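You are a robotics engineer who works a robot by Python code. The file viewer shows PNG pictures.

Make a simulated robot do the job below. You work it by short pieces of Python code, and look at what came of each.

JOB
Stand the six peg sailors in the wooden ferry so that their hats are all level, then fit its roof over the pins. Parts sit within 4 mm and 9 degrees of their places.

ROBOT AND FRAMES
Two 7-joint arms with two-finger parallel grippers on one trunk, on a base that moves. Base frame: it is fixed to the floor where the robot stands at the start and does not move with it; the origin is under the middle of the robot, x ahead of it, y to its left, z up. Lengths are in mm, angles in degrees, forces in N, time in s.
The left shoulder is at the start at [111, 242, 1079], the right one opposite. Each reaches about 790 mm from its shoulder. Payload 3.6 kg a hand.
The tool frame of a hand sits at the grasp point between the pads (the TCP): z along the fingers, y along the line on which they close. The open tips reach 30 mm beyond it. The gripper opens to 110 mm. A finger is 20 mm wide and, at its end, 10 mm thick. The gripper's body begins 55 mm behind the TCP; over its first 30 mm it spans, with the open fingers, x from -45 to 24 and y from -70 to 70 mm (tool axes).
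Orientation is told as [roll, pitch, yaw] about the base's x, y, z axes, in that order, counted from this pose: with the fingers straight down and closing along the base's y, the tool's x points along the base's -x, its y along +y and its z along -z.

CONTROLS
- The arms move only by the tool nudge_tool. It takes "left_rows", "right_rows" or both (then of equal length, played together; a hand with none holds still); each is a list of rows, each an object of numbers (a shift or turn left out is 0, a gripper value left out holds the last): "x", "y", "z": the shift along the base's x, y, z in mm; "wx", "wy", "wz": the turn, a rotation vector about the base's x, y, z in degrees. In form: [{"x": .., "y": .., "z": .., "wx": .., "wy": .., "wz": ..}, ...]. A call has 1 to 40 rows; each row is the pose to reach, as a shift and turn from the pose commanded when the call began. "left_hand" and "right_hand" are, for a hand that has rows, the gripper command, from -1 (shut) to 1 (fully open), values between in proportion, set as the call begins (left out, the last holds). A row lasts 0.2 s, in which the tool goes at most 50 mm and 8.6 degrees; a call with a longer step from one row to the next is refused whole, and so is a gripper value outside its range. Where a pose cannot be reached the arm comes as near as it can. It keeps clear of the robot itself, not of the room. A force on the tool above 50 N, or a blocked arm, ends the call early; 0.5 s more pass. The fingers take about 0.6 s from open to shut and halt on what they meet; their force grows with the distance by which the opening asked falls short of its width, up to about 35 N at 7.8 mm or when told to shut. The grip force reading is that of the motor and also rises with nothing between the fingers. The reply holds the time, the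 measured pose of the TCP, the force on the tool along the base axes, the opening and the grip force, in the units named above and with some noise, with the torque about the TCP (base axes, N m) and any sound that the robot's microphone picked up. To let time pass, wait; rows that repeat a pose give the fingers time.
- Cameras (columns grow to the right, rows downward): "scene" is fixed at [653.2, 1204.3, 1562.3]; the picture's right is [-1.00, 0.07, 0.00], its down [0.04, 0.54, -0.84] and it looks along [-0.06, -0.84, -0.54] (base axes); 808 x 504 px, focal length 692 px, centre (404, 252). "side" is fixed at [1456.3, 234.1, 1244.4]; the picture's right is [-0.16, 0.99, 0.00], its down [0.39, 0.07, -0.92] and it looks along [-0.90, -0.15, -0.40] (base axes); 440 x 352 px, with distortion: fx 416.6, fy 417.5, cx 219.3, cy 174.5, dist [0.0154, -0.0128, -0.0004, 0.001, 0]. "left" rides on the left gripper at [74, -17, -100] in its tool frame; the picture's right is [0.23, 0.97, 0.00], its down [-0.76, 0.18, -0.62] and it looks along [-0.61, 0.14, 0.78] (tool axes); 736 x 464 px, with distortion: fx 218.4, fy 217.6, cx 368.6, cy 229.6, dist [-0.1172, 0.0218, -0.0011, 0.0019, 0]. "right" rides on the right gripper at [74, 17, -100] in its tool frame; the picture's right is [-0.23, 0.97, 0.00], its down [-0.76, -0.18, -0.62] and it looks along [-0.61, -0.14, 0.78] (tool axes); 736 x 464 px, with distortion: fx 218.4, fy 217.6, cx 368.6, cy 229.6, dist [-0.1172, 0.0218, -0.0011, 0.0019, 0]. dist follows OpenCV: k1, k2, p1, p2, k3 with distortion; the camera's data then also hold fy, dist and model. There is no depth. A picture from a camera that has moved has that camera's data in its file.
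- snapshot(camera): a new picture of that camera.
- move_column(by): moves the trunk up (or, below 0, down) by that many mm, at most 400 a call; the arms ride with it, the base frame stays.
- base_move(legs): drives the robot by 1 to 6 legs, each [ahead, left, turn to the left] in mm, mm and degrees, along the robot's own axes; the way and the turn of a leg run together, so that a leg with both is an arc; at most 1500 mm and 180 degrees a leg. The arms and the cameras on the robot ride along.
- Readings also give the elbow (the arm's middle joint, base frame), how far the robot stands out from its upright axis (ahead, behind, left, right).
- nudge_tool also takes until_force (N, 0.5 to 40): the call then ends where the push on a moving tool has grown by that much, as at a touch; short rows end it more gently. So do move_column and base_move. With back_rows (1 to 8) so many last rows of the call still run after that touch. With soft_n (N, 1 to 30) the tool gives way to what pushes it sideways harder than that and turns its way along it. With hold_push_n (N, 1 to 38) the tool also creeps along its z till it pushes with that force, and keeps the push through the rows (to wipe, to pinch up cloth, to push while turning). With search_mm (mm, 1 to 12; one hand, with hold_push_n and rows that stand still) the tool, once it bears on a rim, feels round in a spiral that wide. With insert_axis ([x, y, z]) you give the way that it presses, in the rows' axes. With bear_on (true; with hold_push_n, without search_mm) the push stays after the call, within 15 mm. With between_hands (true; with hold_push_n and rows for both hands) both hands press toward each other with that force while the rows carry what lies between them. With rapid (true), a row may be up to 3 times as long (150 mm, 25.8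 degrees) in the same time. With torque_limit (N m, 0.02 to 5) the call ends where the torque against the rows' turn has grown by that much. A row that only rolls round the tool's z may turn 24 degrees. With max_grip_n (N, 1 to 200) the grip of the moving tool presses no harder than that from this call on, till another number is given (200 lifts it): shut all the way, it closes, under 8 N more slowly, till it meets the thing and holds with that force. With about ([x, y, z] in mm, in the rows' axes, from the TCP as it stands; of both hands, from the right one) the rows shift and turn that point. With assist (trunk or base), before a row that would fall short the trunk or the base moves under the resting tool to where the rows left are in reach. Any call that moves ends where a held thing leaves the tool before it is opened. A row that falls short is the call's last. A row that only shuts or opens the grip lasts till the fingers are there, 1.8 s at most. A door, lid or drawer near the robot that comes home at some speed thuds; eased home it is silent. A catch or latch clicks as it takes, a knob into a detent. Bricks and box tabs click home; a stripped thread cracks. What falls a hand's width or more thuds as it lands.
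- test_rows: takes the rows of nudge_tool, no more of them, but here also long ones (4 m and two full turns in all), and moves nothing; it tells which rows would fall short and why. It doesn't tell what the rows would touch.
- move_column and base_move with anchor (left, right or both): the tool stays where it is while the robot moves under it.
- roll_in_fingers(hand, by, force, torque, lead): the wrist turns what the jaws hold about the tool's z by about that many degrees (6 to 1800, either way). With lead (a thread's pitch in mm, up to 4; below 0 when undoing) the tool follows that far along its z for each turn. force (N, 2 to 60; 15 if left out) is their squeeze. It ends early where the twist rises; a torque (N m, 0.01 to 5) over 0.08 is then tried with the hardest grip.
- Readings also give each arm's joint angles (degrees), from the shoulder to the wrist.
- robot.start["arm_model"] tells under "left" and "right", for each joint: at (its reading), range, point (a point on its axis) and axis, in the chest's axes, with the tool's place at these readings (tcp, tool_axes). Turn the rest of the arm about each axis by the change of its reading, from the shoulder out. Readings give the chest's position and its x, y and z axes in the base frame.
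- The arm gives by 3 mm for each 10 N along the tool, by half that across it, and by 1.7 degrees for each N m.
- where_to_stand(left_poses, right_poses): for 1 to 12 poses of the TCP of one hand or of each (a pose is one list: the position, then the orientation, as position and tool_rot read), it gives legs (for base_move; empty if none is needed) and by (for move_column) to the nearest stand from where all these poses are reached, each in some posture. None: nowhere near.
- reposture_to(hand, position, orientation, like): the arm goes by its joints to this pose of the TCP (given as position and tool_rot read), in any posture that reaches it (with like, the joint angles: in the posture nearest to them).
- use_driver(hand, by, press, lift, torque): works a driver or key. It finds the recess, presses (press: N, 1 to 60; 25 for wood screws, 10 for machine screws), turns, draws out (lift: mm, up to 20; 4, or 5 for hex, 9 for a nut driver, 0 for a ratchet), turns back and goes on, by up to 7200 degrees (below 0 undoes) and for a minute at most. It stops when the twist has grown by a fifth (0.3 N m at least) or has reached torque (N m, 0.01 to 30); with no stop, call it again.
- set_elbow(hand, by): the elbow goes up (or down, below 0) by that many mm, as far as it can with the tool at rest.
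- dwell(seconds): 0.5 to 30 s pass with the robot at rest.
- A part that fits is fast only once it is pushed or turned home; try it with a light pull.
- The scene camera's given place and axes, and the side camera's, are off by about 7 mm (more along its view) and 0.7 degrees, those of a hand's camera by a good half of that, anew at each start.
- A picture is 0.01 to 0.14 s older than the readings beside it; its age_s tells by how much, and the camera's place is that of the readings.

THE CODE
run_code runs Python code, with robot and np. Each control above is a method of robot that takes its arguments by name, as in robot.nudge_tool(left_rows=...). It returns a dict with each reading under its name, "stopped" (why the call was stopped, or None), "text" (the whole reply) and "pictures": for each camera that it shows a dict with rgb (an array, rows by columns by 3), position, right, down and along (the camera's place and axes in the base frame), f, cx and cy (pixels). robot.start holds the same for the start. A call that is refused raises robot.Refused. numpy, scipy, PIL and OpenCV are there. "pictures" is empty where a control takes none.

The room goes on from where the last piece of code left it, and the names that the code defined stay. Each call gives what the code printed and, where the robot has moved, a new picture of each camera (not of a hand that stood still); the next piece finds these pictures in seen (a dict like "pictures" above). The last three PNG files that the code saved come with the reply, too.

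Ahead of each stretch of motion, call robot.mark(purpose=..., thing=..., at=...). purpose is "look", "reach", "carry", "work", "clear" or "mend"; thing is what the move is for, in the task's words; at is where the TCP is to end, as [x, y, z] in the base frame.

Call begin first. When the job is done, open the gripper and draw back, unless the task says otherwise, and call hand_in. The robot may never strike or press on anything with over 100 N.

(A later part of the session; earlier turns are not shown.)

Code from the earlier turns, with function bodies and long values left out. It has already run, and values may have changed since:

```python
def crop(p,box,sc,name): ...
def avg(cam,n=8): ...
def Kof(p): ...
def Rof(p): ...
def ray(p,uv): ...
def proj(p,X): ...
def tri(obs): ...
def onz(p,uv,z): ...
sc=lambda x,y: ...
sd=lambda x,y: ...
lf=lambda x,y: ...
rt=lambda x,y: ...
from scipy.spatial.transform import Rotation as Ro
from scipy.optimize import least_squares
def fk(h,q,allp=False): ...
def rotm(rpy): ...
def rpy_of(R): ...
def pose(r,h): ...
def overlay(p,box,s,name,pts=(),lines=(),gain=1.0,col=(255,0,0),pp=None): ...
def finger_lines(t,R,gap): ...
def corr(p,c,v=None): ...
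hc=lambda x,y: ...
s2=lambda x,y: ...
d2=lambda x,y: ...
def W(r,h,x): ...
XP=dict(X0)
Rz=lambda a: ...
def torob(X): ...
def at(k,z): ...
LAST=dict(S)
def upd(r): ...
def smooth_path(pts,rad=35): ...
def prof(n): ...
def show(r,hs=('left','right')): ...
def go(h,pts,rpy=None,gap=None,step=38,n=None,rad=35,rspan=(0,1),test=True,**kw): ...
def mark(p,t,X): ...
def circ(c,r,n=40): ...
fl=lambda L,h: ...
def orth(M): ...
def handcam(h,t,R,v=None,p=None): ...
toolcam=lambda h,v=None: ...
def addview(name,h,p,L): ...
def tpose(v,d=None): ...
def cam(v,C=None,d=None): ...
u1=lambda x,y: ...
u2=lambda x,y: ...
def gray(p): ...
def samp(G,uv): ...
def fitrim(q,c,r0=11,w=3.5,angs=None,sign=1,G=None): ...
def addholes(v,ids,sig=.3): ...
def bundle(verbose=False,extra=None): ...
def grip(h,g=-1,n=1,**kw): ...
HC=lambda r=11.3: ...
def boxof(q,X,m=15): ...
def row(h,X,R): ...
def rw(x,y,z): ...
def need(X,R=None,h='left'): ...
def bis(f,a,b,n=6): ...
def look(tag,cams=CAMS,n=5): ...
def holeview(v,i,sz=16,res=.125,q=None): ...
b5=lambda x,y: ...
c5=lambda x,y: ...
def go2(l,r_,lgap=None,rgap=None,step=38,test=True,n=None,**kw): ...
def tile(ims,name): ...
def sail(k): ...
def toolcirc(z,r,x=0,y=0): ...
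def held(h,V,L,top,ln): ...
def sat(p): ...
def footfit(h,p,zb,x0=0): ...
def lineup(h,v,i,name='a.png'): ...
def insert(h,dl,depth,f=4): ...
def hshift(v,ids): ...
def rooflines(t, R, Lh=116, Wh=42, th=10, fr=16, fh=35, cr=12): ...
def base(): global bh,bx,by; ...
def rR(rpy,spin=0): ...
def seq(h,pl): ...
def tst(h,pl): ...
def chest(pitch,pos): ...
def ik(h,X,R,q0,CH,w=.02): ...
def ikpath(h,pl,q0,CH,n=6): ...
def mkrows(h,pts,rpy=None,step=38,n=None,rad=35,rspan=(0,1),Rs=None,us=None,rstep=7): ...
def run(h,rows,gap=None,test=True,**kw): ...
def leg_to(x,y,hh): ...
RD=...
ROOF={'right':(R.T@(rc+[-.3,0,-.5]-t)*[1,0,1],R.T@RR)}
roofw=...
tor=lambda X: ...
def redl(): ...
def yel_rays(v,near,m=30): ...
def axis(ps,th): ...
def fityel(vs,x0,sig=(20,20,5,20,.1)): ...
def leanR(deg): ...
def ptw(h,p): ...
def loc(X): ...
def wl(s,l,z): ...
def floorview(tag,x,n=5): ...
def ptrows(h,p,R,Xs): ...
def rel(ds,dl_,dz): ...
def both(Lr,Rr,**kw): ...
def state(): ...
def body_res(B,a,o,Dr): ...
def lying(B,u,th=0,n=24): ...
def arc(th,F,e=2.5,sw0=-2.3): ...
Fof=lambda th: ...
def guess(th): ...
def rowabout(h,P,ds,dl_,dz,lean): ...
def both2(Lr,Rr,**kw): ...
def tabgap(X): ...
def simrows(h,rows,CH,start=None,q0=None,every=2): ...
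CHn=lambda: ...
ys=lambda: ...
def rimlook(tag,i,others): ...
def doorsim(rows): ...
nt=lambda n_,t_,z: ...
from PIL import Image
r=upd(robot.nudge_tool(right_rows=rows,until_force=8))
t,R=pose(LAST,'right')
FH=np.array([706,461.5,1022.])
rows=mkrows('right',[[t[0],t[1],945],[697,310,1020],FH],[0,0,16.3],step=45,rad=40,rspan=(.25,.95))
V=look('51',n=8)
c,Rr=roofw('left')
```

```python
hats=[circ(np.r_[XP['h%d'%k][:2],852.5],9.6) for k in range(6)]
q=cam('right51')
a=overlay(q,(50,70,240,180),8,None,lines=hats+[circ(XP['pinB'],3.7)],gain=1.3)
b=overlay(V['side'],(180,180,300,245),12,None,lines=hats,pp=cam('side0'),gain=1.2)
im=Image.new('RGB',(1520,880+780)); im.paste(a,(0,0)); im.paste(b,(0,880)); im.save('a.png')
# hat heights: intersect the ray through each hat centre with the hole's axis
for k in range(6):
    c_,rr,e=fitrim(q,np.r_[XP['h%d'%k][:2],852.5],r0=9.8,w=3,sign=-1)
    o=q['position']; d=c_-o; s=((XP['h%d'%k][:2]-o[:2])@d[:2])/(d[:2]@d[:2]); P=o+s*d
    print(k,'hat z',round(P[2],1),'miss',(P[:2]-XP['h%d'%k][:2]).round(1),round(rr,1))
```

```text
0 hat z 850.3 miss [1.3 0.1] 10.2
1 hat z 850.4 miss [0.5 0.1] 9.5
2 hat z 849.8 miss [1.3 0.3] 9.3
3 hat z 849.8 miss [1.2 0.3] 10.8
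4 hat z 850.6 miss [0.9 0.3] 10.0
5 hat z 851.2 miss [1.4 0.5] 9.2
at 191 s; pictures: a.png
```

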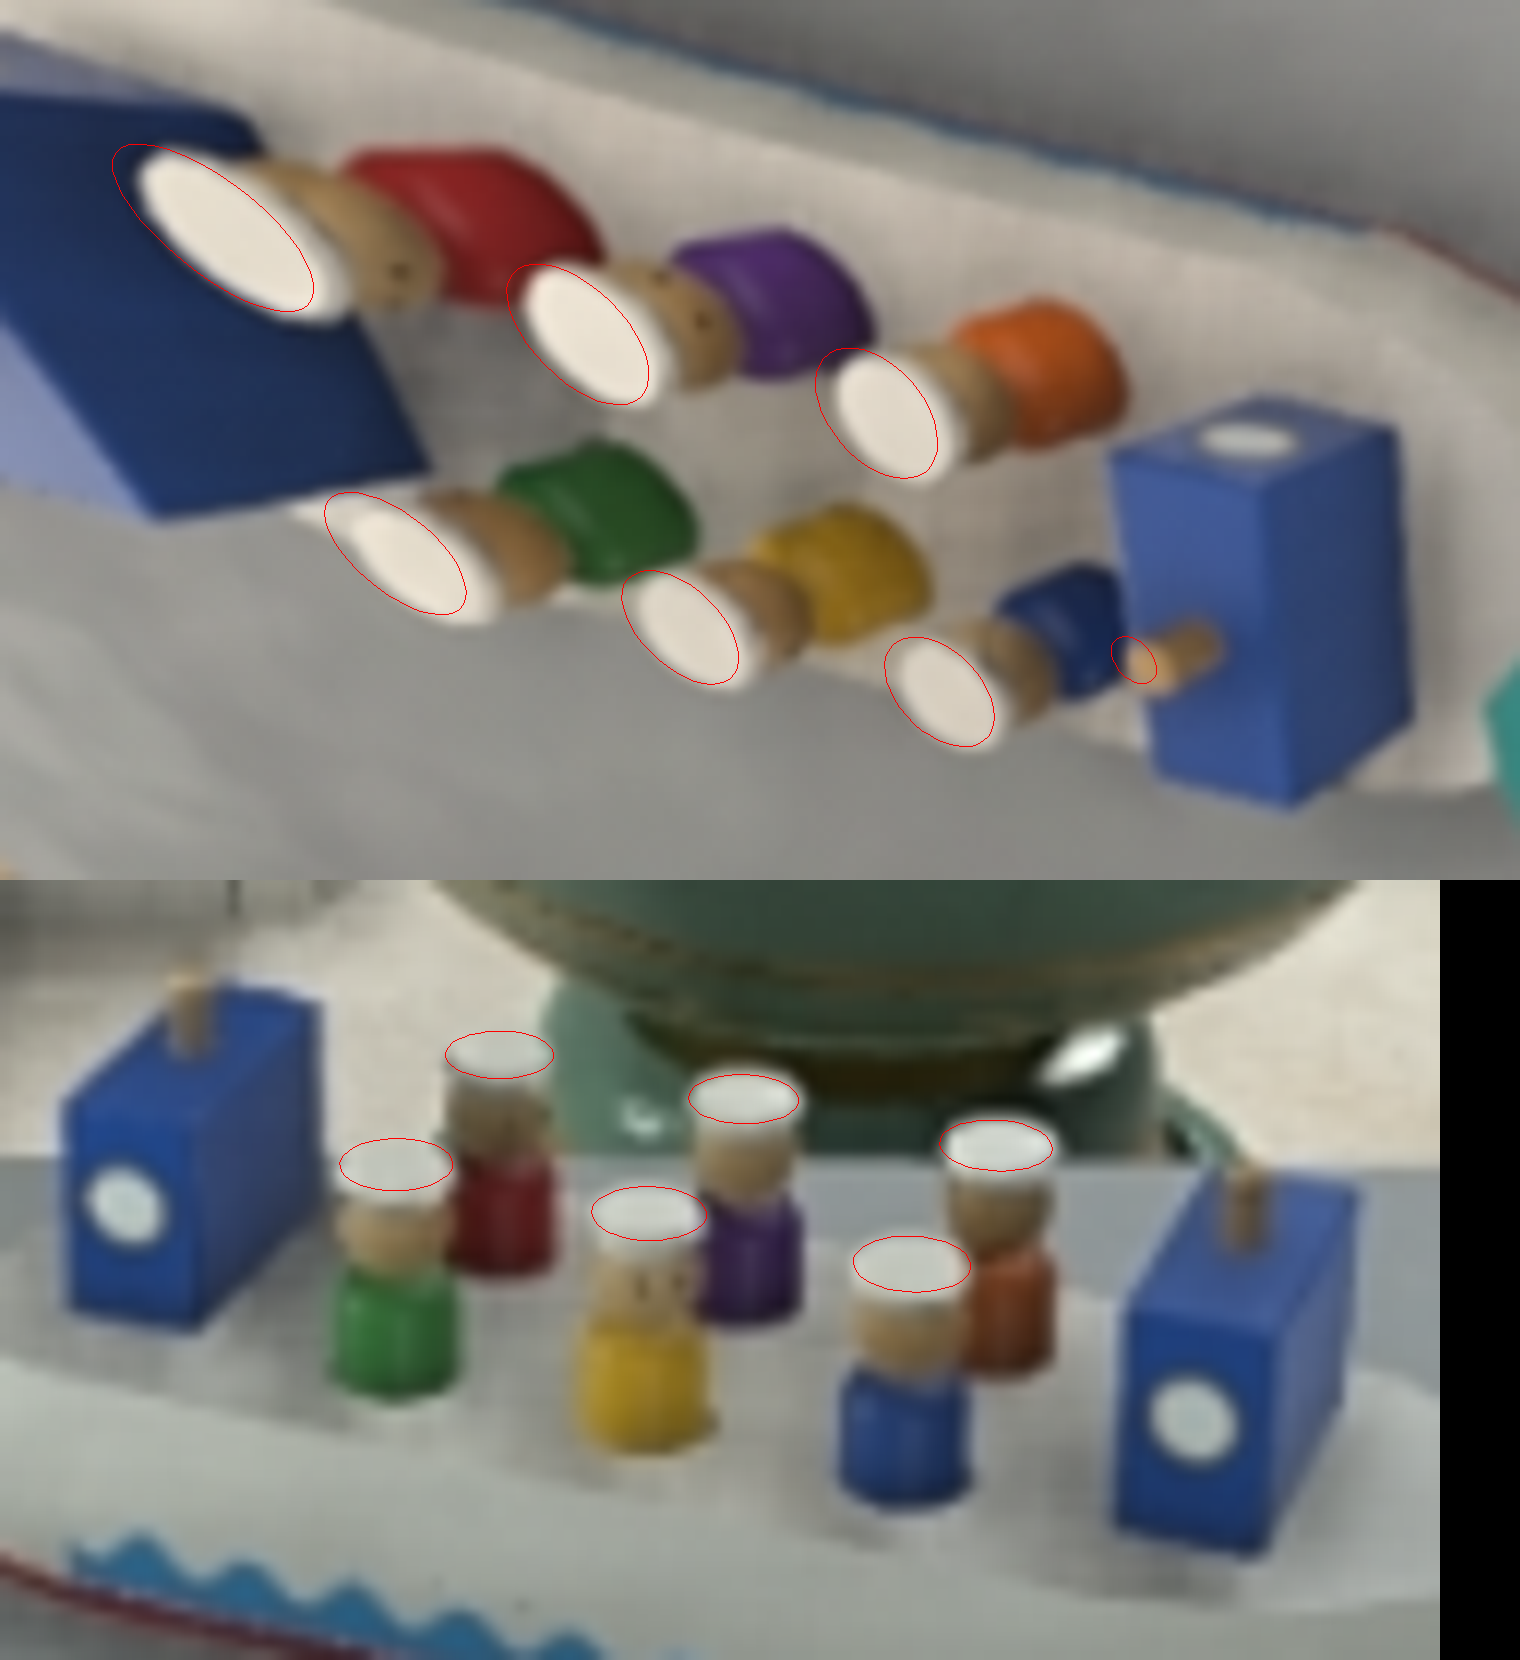

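```python
def teal(p):
    a=p['rgbf']; return ((a[...,1]+a[...,2])/2-a[...,0])
def rooffit(q,c,R,Lh=115,Wh=42,th=8,w=7,free=False,skip=None,prior=None):
    G=teal(q); x=np.zeros(8)
    def model(x):
        L=Lh+x[6]; W=Wh+x[7]; P=[];N=[]
        for y in np.arange(-95,96,6.): P+=[[-W,y,-th],[W,y,0]]; N+=[[-1,0,0],[1,0,0]]
        for xx in np.arange(-27,28,4.5): P+=[[xx,L,0],[xx,-L,0]]; N+=[[0,1,0],[0,-1,0]]
        Rx=R@Ro.from_rotvec(np.radians(x[3:6])).as_matrix()
        return np.array(P)@Rx.T+c+x[:3],np.array(N,float)@Rx.T,Rx,np.array(P)
    for it in range(3):
        P,N,_,Pl=model(x); ww=w if it==0 else 3.5; rs=np.arange(-ww,ww,.1)
        uv=proj(q,(P[:,None]+N[:,None]*rs[None,:,None]).reshape(-1,3)); I=samp(G,uv).reshape(len(P),-1); uv=uv.reshape(len(P),-1,2)
        Ic=np.stack([samp(q['rgbf'][...,k],uv.reshape(-1,2)).reshape(len(P),-1) for k in range(3)],-1)
        g=-np.gradient(I,axis=1); k=g.argmax(1); ok=(I[:,0]>45)&(I[:,-1]<12)&(k>1)&(k<len(rs)-2)
        gl=np.abs(np.gradient(Ic@[.3,.59,.11],axis=1)); 
        if skip: ok&=~skip(Pl)
        U=uv[np.arange(len(P)),k]; n2=uv[:,-1]-uv[:,0]
        T=proj(q,P+np.cross(R[:,2],N))-proj(q,P); n2=np.c_[T[:,1],-T[:,0]]; n2/=np.linalg.norm(n2,axis=1)[:,None]
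        sg=np.array(prior or [10,10,10,3,3,5,3 if free else .001,3 if free else .001])
        s=least_squares(lambda x:np.r_[(((proj(q,model(x)[0])-U)*n2).sum(1))[ok],.3*x/sg],x,loss='soft_l1',f_scale=.3); x=s.x
    print('n',ok.sum(),'res',np.median(np.abs(s.fun)).round(2),'x',x.round(2)); return c+x[:3],model(x)[2],x
c,Rr=roofw('left'); q=cam('right51')
c2,R2,x=rooffit(q,c,Rr)
print(c2,R2.round(3))
ft,rr,e=fitrim(q,c2+34*R2[:,2],r0=16,w=3,angs=np.arange(-110,111,8)); print('funnel top',ft,rr,e)
overlay(q,(220,70,540,250),4.5,'a.png',lines=rooflines(c2,R2,**RD),gain=1.3)
ims=[]
for cn in ('scene','side'):
    qq=cam(cn+'0'); L=rooflines(c2,R2,**RD); b=boxof(qq,L,8); b=(b[0],b[1],min(b[2],V[cn]['rgb'].shape[1]),b[3])
    ims.append(overlay(V[cn],b,7,None,lines=L,pp=qq,gain=1.2))
tile(ims,'b.png')
```

```text
n 69 res 0.13 x [ 4.57  2.25 -3.23 -0.07  2.87 -0.3   0.   -0.  ]
[709.56 464.61 938.74] [[ 0.96 -0.27  0.04]
 [ 0.27  0.96  0.01]
 [-0.04 -0.    1.  ]]
funnel top [709.64 464.03 972.71] 15.086799974904654 0.1806419854737964
at 191 s; pictures: a.png, b.png
```

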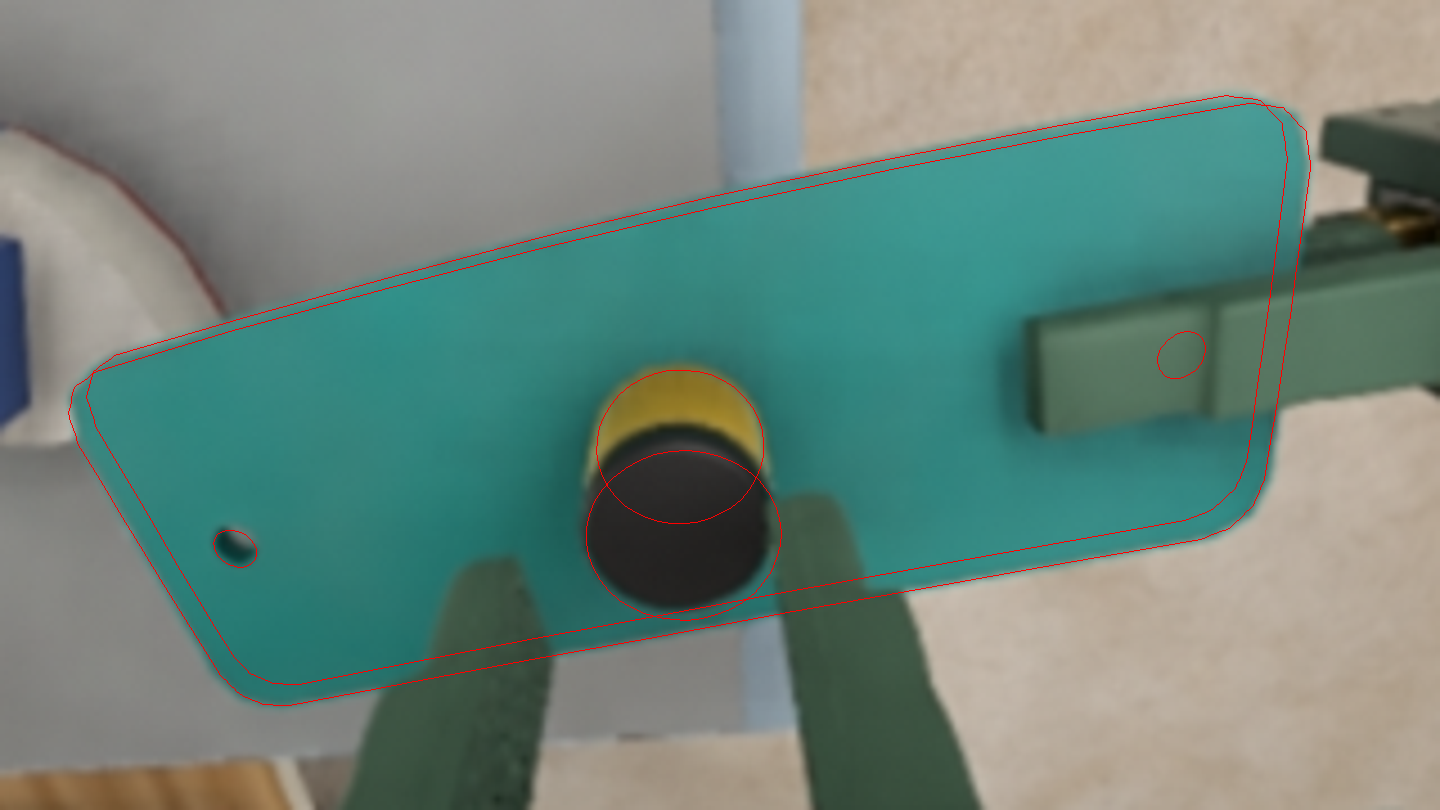

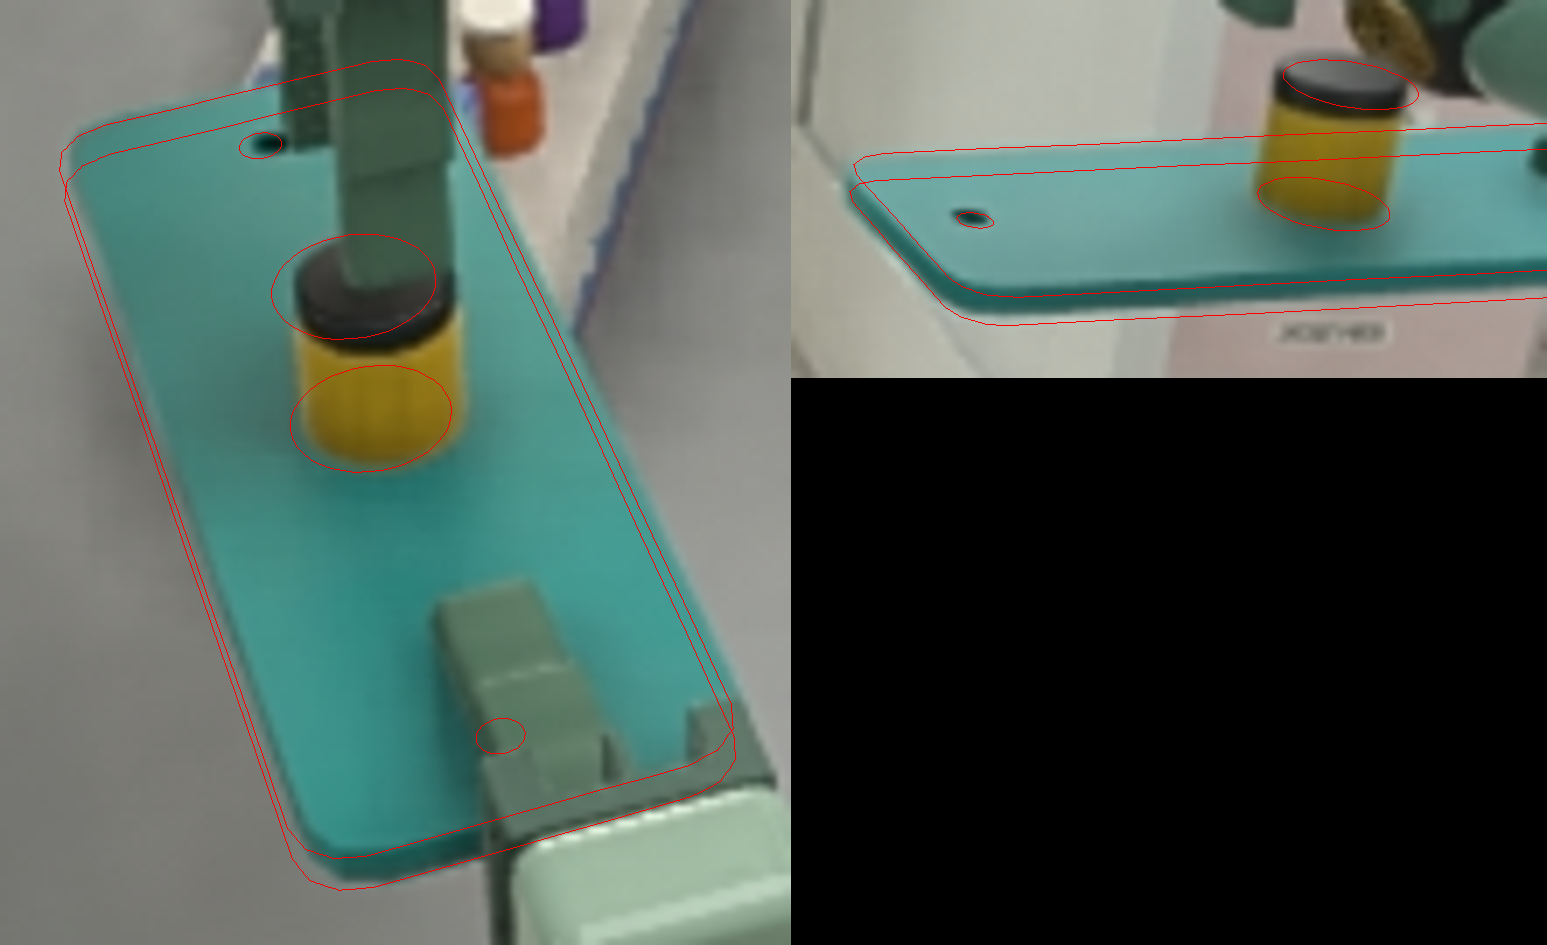

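```python
c2,R2,x=rooffit(q,c,Rr,prior=[10,10,10,1,.1,5,.001,1])
print(c2)
X=[708.6,463.8,974]
mark('reach','roof',X)
go('right',[X],[0,0,16.0],gap=52,step=17)
V=look('52',n=8)
q=cam('right52')
c3,R3,x=rooffit(q,c2,Rr,prior=[10,10,10,1,.1,5,.001,1],skip=lambda P:(P[:,0]>40))
t,R=tpose('right52'); print('roof in tool',R.T@(c3-t))
overlay(q,(170,60,590,300),3.5,'a.png',lines=rooflines(c3,R3,**RD),gain=1.3)
tile([overlay(V['scene'],(270,260,400,410),6,None,gain=1.2),overlay(V['side'],(330,120,440,200),8,None,gain=1.2)],'b.png')
```

```text
n 67 res 0.09 x [ 3.66  1.94 -2.67  0.08  0.06 -0.27  0.   -0.91]
[708.66 464.3  939.3 ]
t 192.5 stopped None
right ('position', [707.1, 462.5, 972.3]) ('tool_rot', [0.2, -0.1, 15.9]) ('ft_force', [0.4, 0.7, 0.4]) ('finger_gap', 52.3) ('grip_force', 0.0) ('joint angles', [120.7, -16.6, -105.0, 39.4, -100.3, 109.0, -152.7]) ('elbow', [621.9, 185.0, 1152.1])
["right joints allow a turn about the tool's z of: [330.0, -20.0]", 'robot x, y, heading: [213.2, 139.5, 24.4]']
n 49 res 0.15 x [-0.88 -0.68 -1.22 -0.3   0.06 -0.2  -0.    0.01]
roof in tool [-0.89  0.77 34.22]
at 193 s; pictures: scene, right, side, a.png, b.png
```

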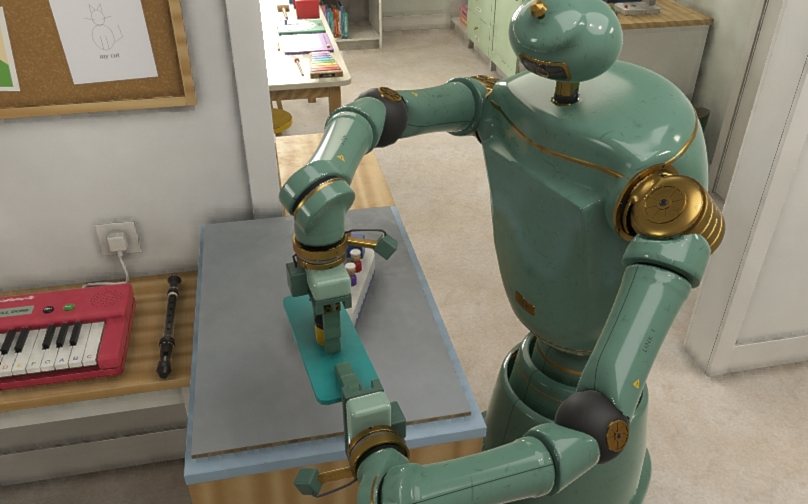

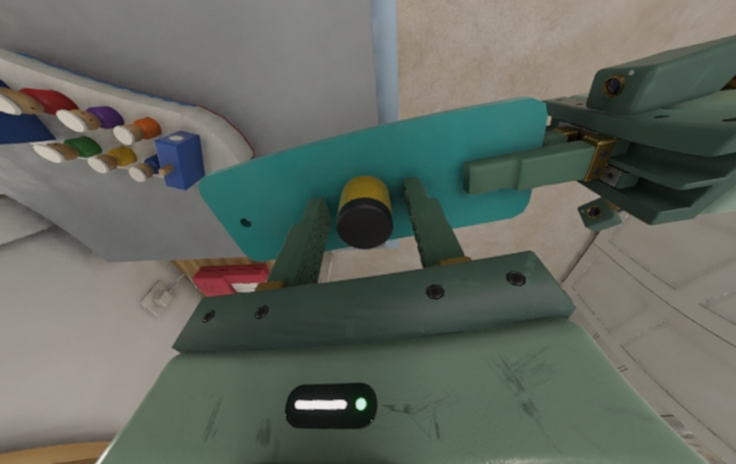

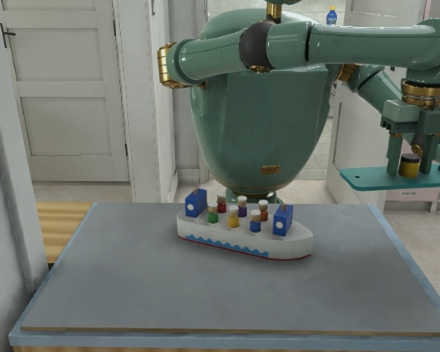

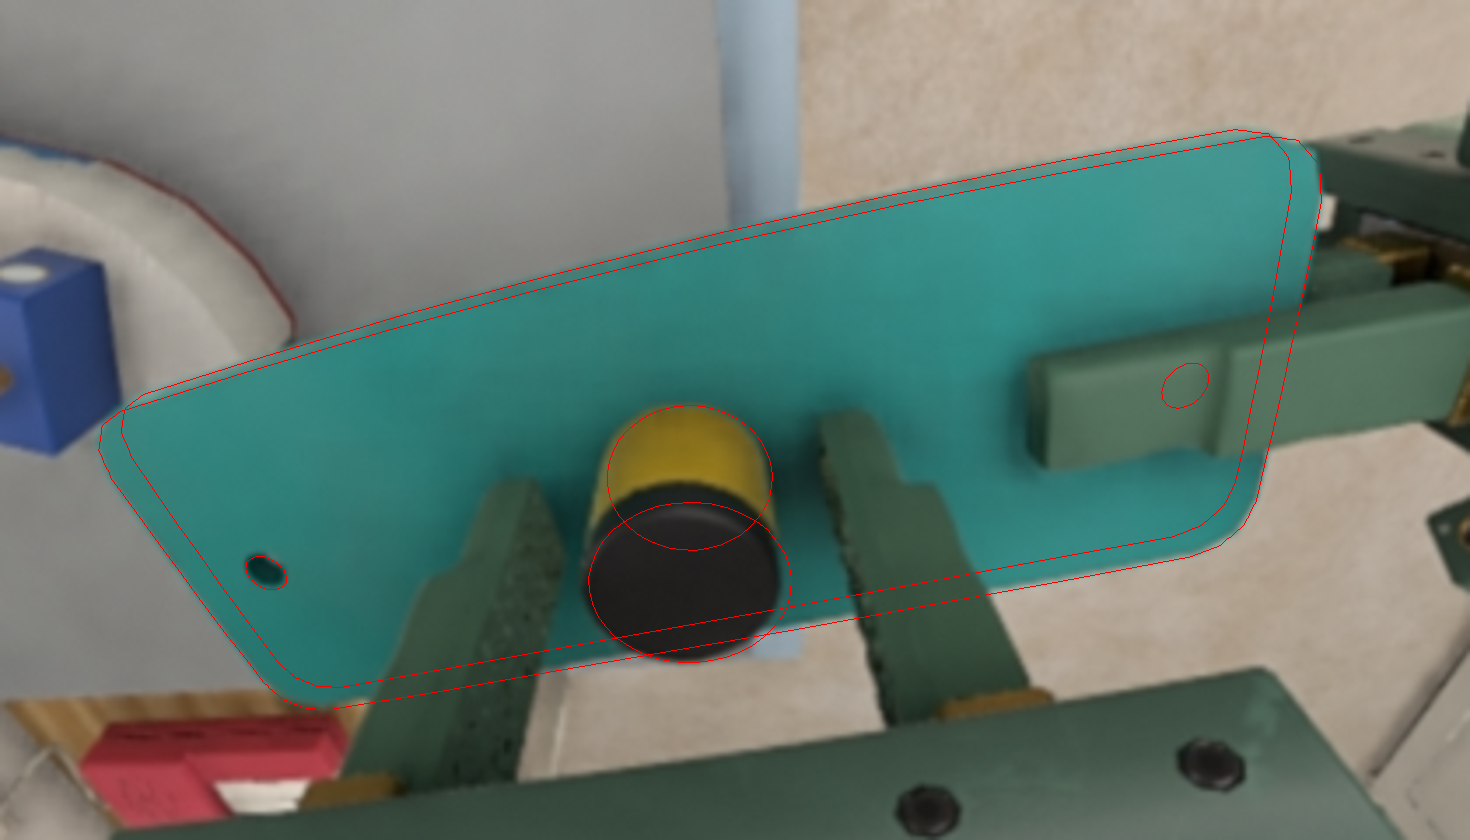

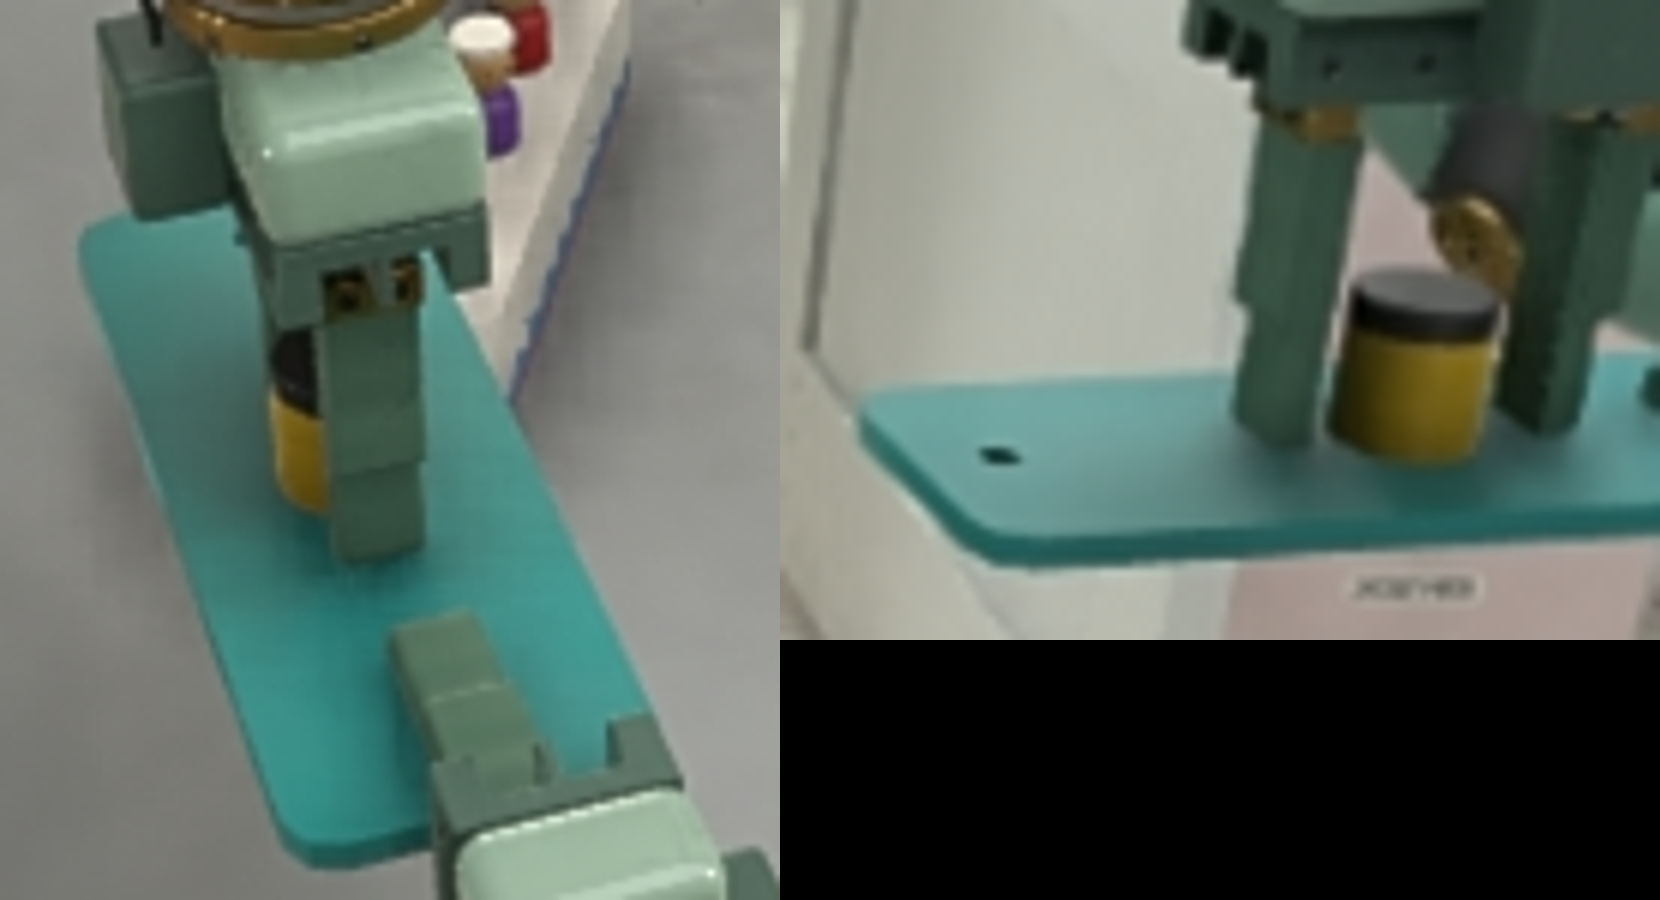

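```python
grip('right')
assert 29<LAST['right_finger_gap']<34 and LAST['right_grip_force']>25
mark('clear','roof',LAST['left_position'])
grip('left',44/55-1)
show(LAST,['right'])
V=look('53',n=8)
q=cam('right53')
c3,R3,x=rooffit(q,c2,Rr,prior=[10,10,10,1,.1,5,.001,1],skip=lambda P:(P[:,0]>40))
t,R=tpose('right53'); print('roof in tool',R.T@(c3-t))
overlay(q,(170,60,590,300),3.5,'a.png',lines=rooflines(c3,R3,**RD),gain=1.3)
```

```text
t 193.6 stopped None
right ('position', [707.5, 462.0, 972.6]) ('tool_rot', [0.3, 0.0, 15.8]) ('ft_force', [-0.8, 2.5, -0.2]) ('finger_gap', 31.4) ('grip_force', 34.8) ('joint angles', [120.8, -16.5, -105.0, 39.6, -100.3, 109.0, -152.7]) ('elbow', [620.9, 187.4, 1151.8])
["right joints allow a turn about the tool's z of: [330.0, -20.0]", 'robot x, y, heading: [213.2, 139.5, 24.4]']
t 195.0 stopped None
left ('position', [678.5, 554.0, 936.5]) ('tool_rot', [90.1, 0.2, -163.9]) ('ft_force', [0.2, 0.2, 1.0]) ('finger_gap', 43.8) ('grip_force', 0.0) ('joint angles', [59.8, 24.0, -14.3, 61.5, 161.0, -120.7, -125.3]) ('elbow', [369.1, 607.6, 898.3])
["left joints allow a turn about the tool's z of: [80.0, -300.0]", 'robot x, y, heading: [213.2, 139.5, 24.4]']
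t 195.0 stopped None
right ('position', [707.4, 462.2, 972.3]) ('tool_rot', [0.2, 0.0, 15.8]) ('ft_force', [0.9, -0.4, -0.1]) ('finger_gap', 31.4) ('grip_force', 34.4) ('joint angles', [120.8, -16.6, -105.0, 39.4, -100.3, 109.1, -152.8]) ('elbow', [624.8, 187.9, 1148.1])
["left joints allow a turn about the tool's z of: [80.0, -300.0]", 'robot x, y, heading: [213.2, 139.5, 24.4]']
n 47 res 0.11 x [-0.72 -2.23 -0.95  0.4   0.02 -0.07 -0.    0.01]
roof in tool [-0.48 -0.4  33.94]
at 195 s; pictures: scene, right, left, side, a.png
```

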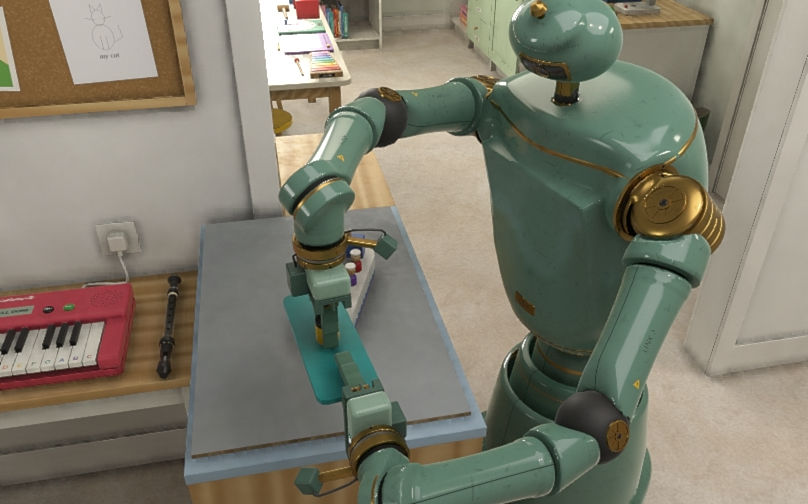

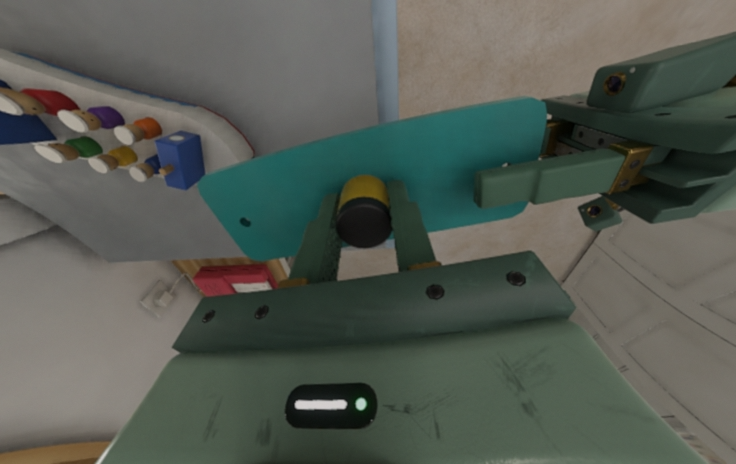

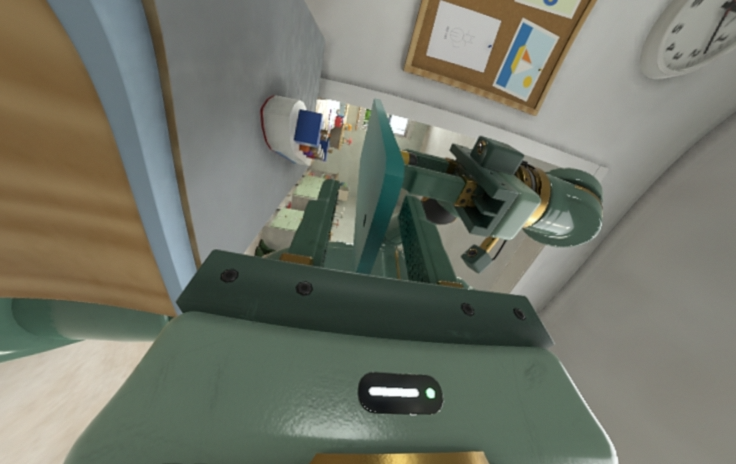

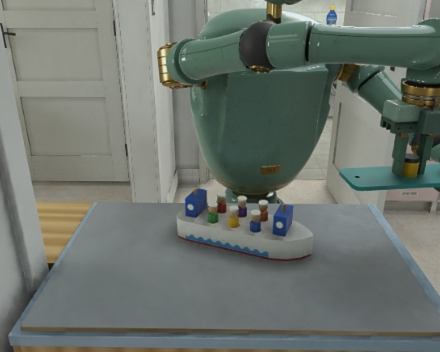

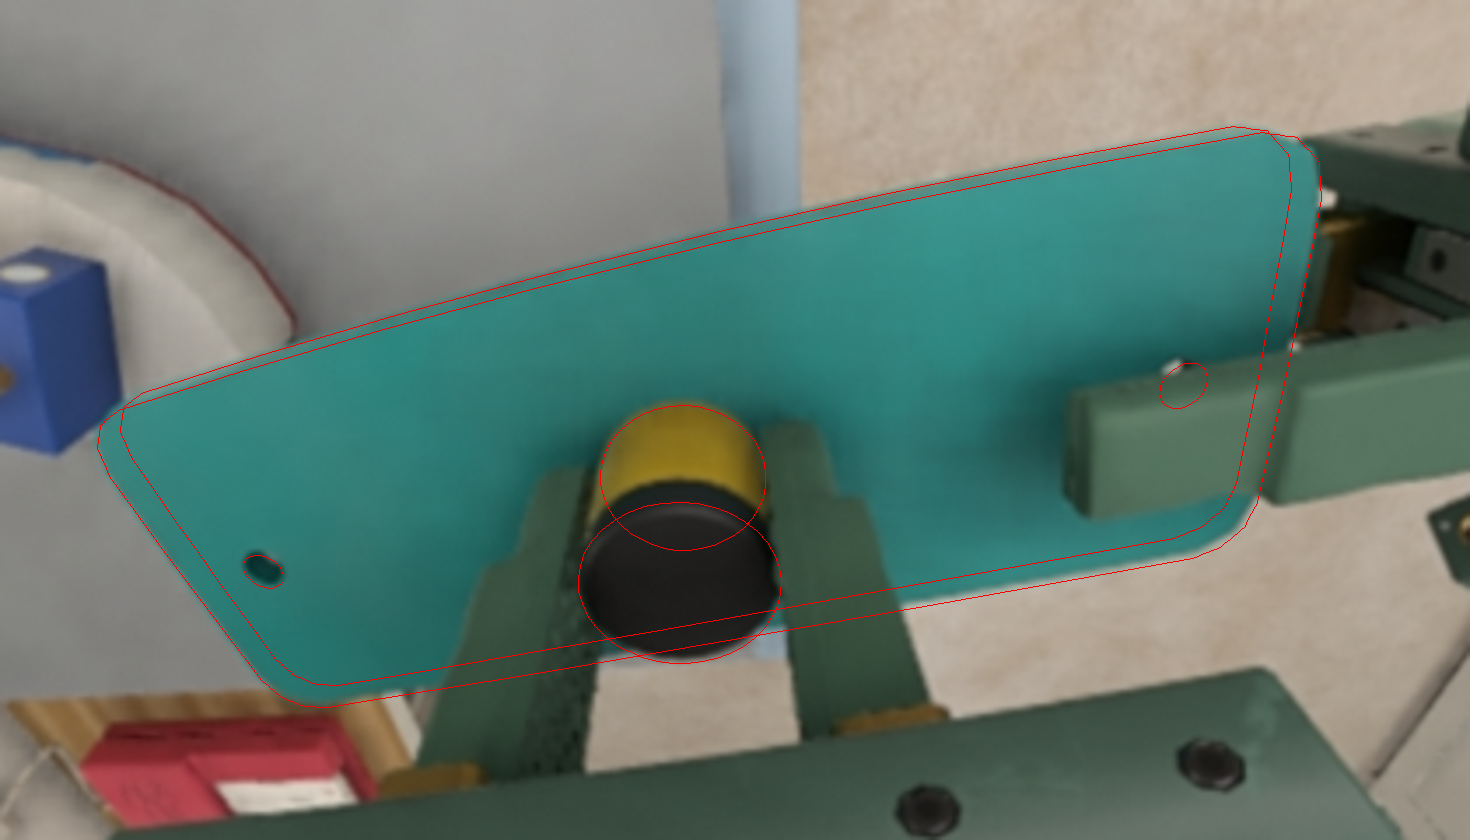

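```python
t,R=pose(LAST,'right')
ROOF['right']=(R.T@(c3-t),R.T@R3)
print(ROOF['right'])
PC=(XP['pinS']+XP['pinB'])/2; ax=XP['pinB']-XP['pinS']; yawF=np.degrees(np.arctan2(-ax[0],ax[1]))
yin=np.degrees(np.arctan2(-R3[0,1],R3[1,1]))-LAST['right_tool_rot'][2]
yw=yawF-yin; Rt=rotm([0,0,yw])
HR=PC+[0,.3,7+8]-Rt@ROOF['right'][0]
print(PC,yawF,yin,HR)
u=-R3[:,1]*[1,1,0]
rows=mkrows('right',[t+u*75,[712,215,952],[HR[0],HR[1],938],HR],[0,0,yw],step=38,rad=30,rspan=(.22,.85))
for r_ in rows: print({k:round(v,1) for k,v in r_.items()})
mark('carry','roof',HR-[0,0,18])
run('right',rows)
V=look('54',n=10)
q=cam('right54'); c4,R4=roofw('right')
overlay(q,(150,60,590,300),3.5,'a.png',lines=rooflines(c4,R4,**RD),gain=1.3)
ims=[]
for cn in ('scene','side'):
    qq=cam(cn+'0'); L=rooflines(c4,R4,**RD); b=boxof(qq,L,22)
    ims.append(overlay(V[cn],b,6,None,lines=L,pp=qq,gain=1.2))
tile(ims,'b.png')
```

```text
(array([-0.48, -0.4 , 33.94]), array([[-1.  ,  0.01,  0.  ],
       [ 0.01,  1.  , -0.  ],
       [-0.  , -0.  , -1.  ]]))
[701.46 151.07 867.92] -13.516297245369788 0.33227360017261276 [701.1  151.87 916.87]
{'x': 1.9, 'y': -6.6, 'z': 0.0, 'wx': 0.0, 'wy': 0.0, 'wz': 0.0}
{'x': 7.7, 'y': -26.5, 'z': 0.0, 'wx': 0.0, 'wy': 0.0, 'wz': 0.0}
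{'x': 16.4, 'y': -59.8, 'z': -0.3, 'wx': 0.0, 'wy': 0.0, 'wz': 0.0}
{'x': 18.6, 'y': -94.1, 'z': -2.6, 'wx': -0.0, 'wy': -0.0, 'wz': -3.4}
{'x': 15.6, 'y': -128.2, 'z': -6.5, 'wx': -0.1, 'wy': -0.0, 'wz': -8.3}
{'x': 12.5, 'y': -162.3, 'z': -10.5, 'wx': -0.1, 'wy': -0.0, 'wz': -13.2}
{'x': 9.3, 'y': -196.4, 'z': -14.4, 'wx': -0.1, 'wy': -0.0, 'wz': -18.1}
{'x': 6.0, 'y': -230.5, 'z': -18.5, 'wx': -0.2, 'wy': -0.0, 'wz': -23.0}
{'x': 1.6, 'y': -264.2, 'z': -24.2, 'wx': -0.2, 'wy': -0.0, 'wz': -27.9}
{'x': -4.0, 'y': -296.8, 'z': -33.4, 'wx': -0.2, 'wy': -0.0, 'wz': -29.6}
{'x': -6.2, 'y': -309.6, 'z': -48.6, 'wx': -0.2, 'wy': -0.0, 'wz': -29.6}
{'x': -6.3, 'y': -310.3, 'z': -55.4, 'wx': -0.2, 'wy': -0.0, 'wz': -29.6}
t 197.8 stopped None
right ('position', [700.4, 151.2, 918.3]) ('tool_rot', [-0.3, -0.2, -13.6]) ('ft_force', [-0.1, -0.5, -0.2]) ('finger_gap', 31.4) ('grip_force', 34.9) ('joint angles', [122.0, 47.4, -104.3, 121.6, -111.7, 99.9, -100.7]) ('elbow', [702.7, -135.5, 1141.0])
["right joints allow a turn about the tool's z of: [300.0, -70.0]", 'robot x, y, heading: [213.2, 139.5, 24.4]']
at 198 s; pictures: scene, right, side, a.png, b.png
```

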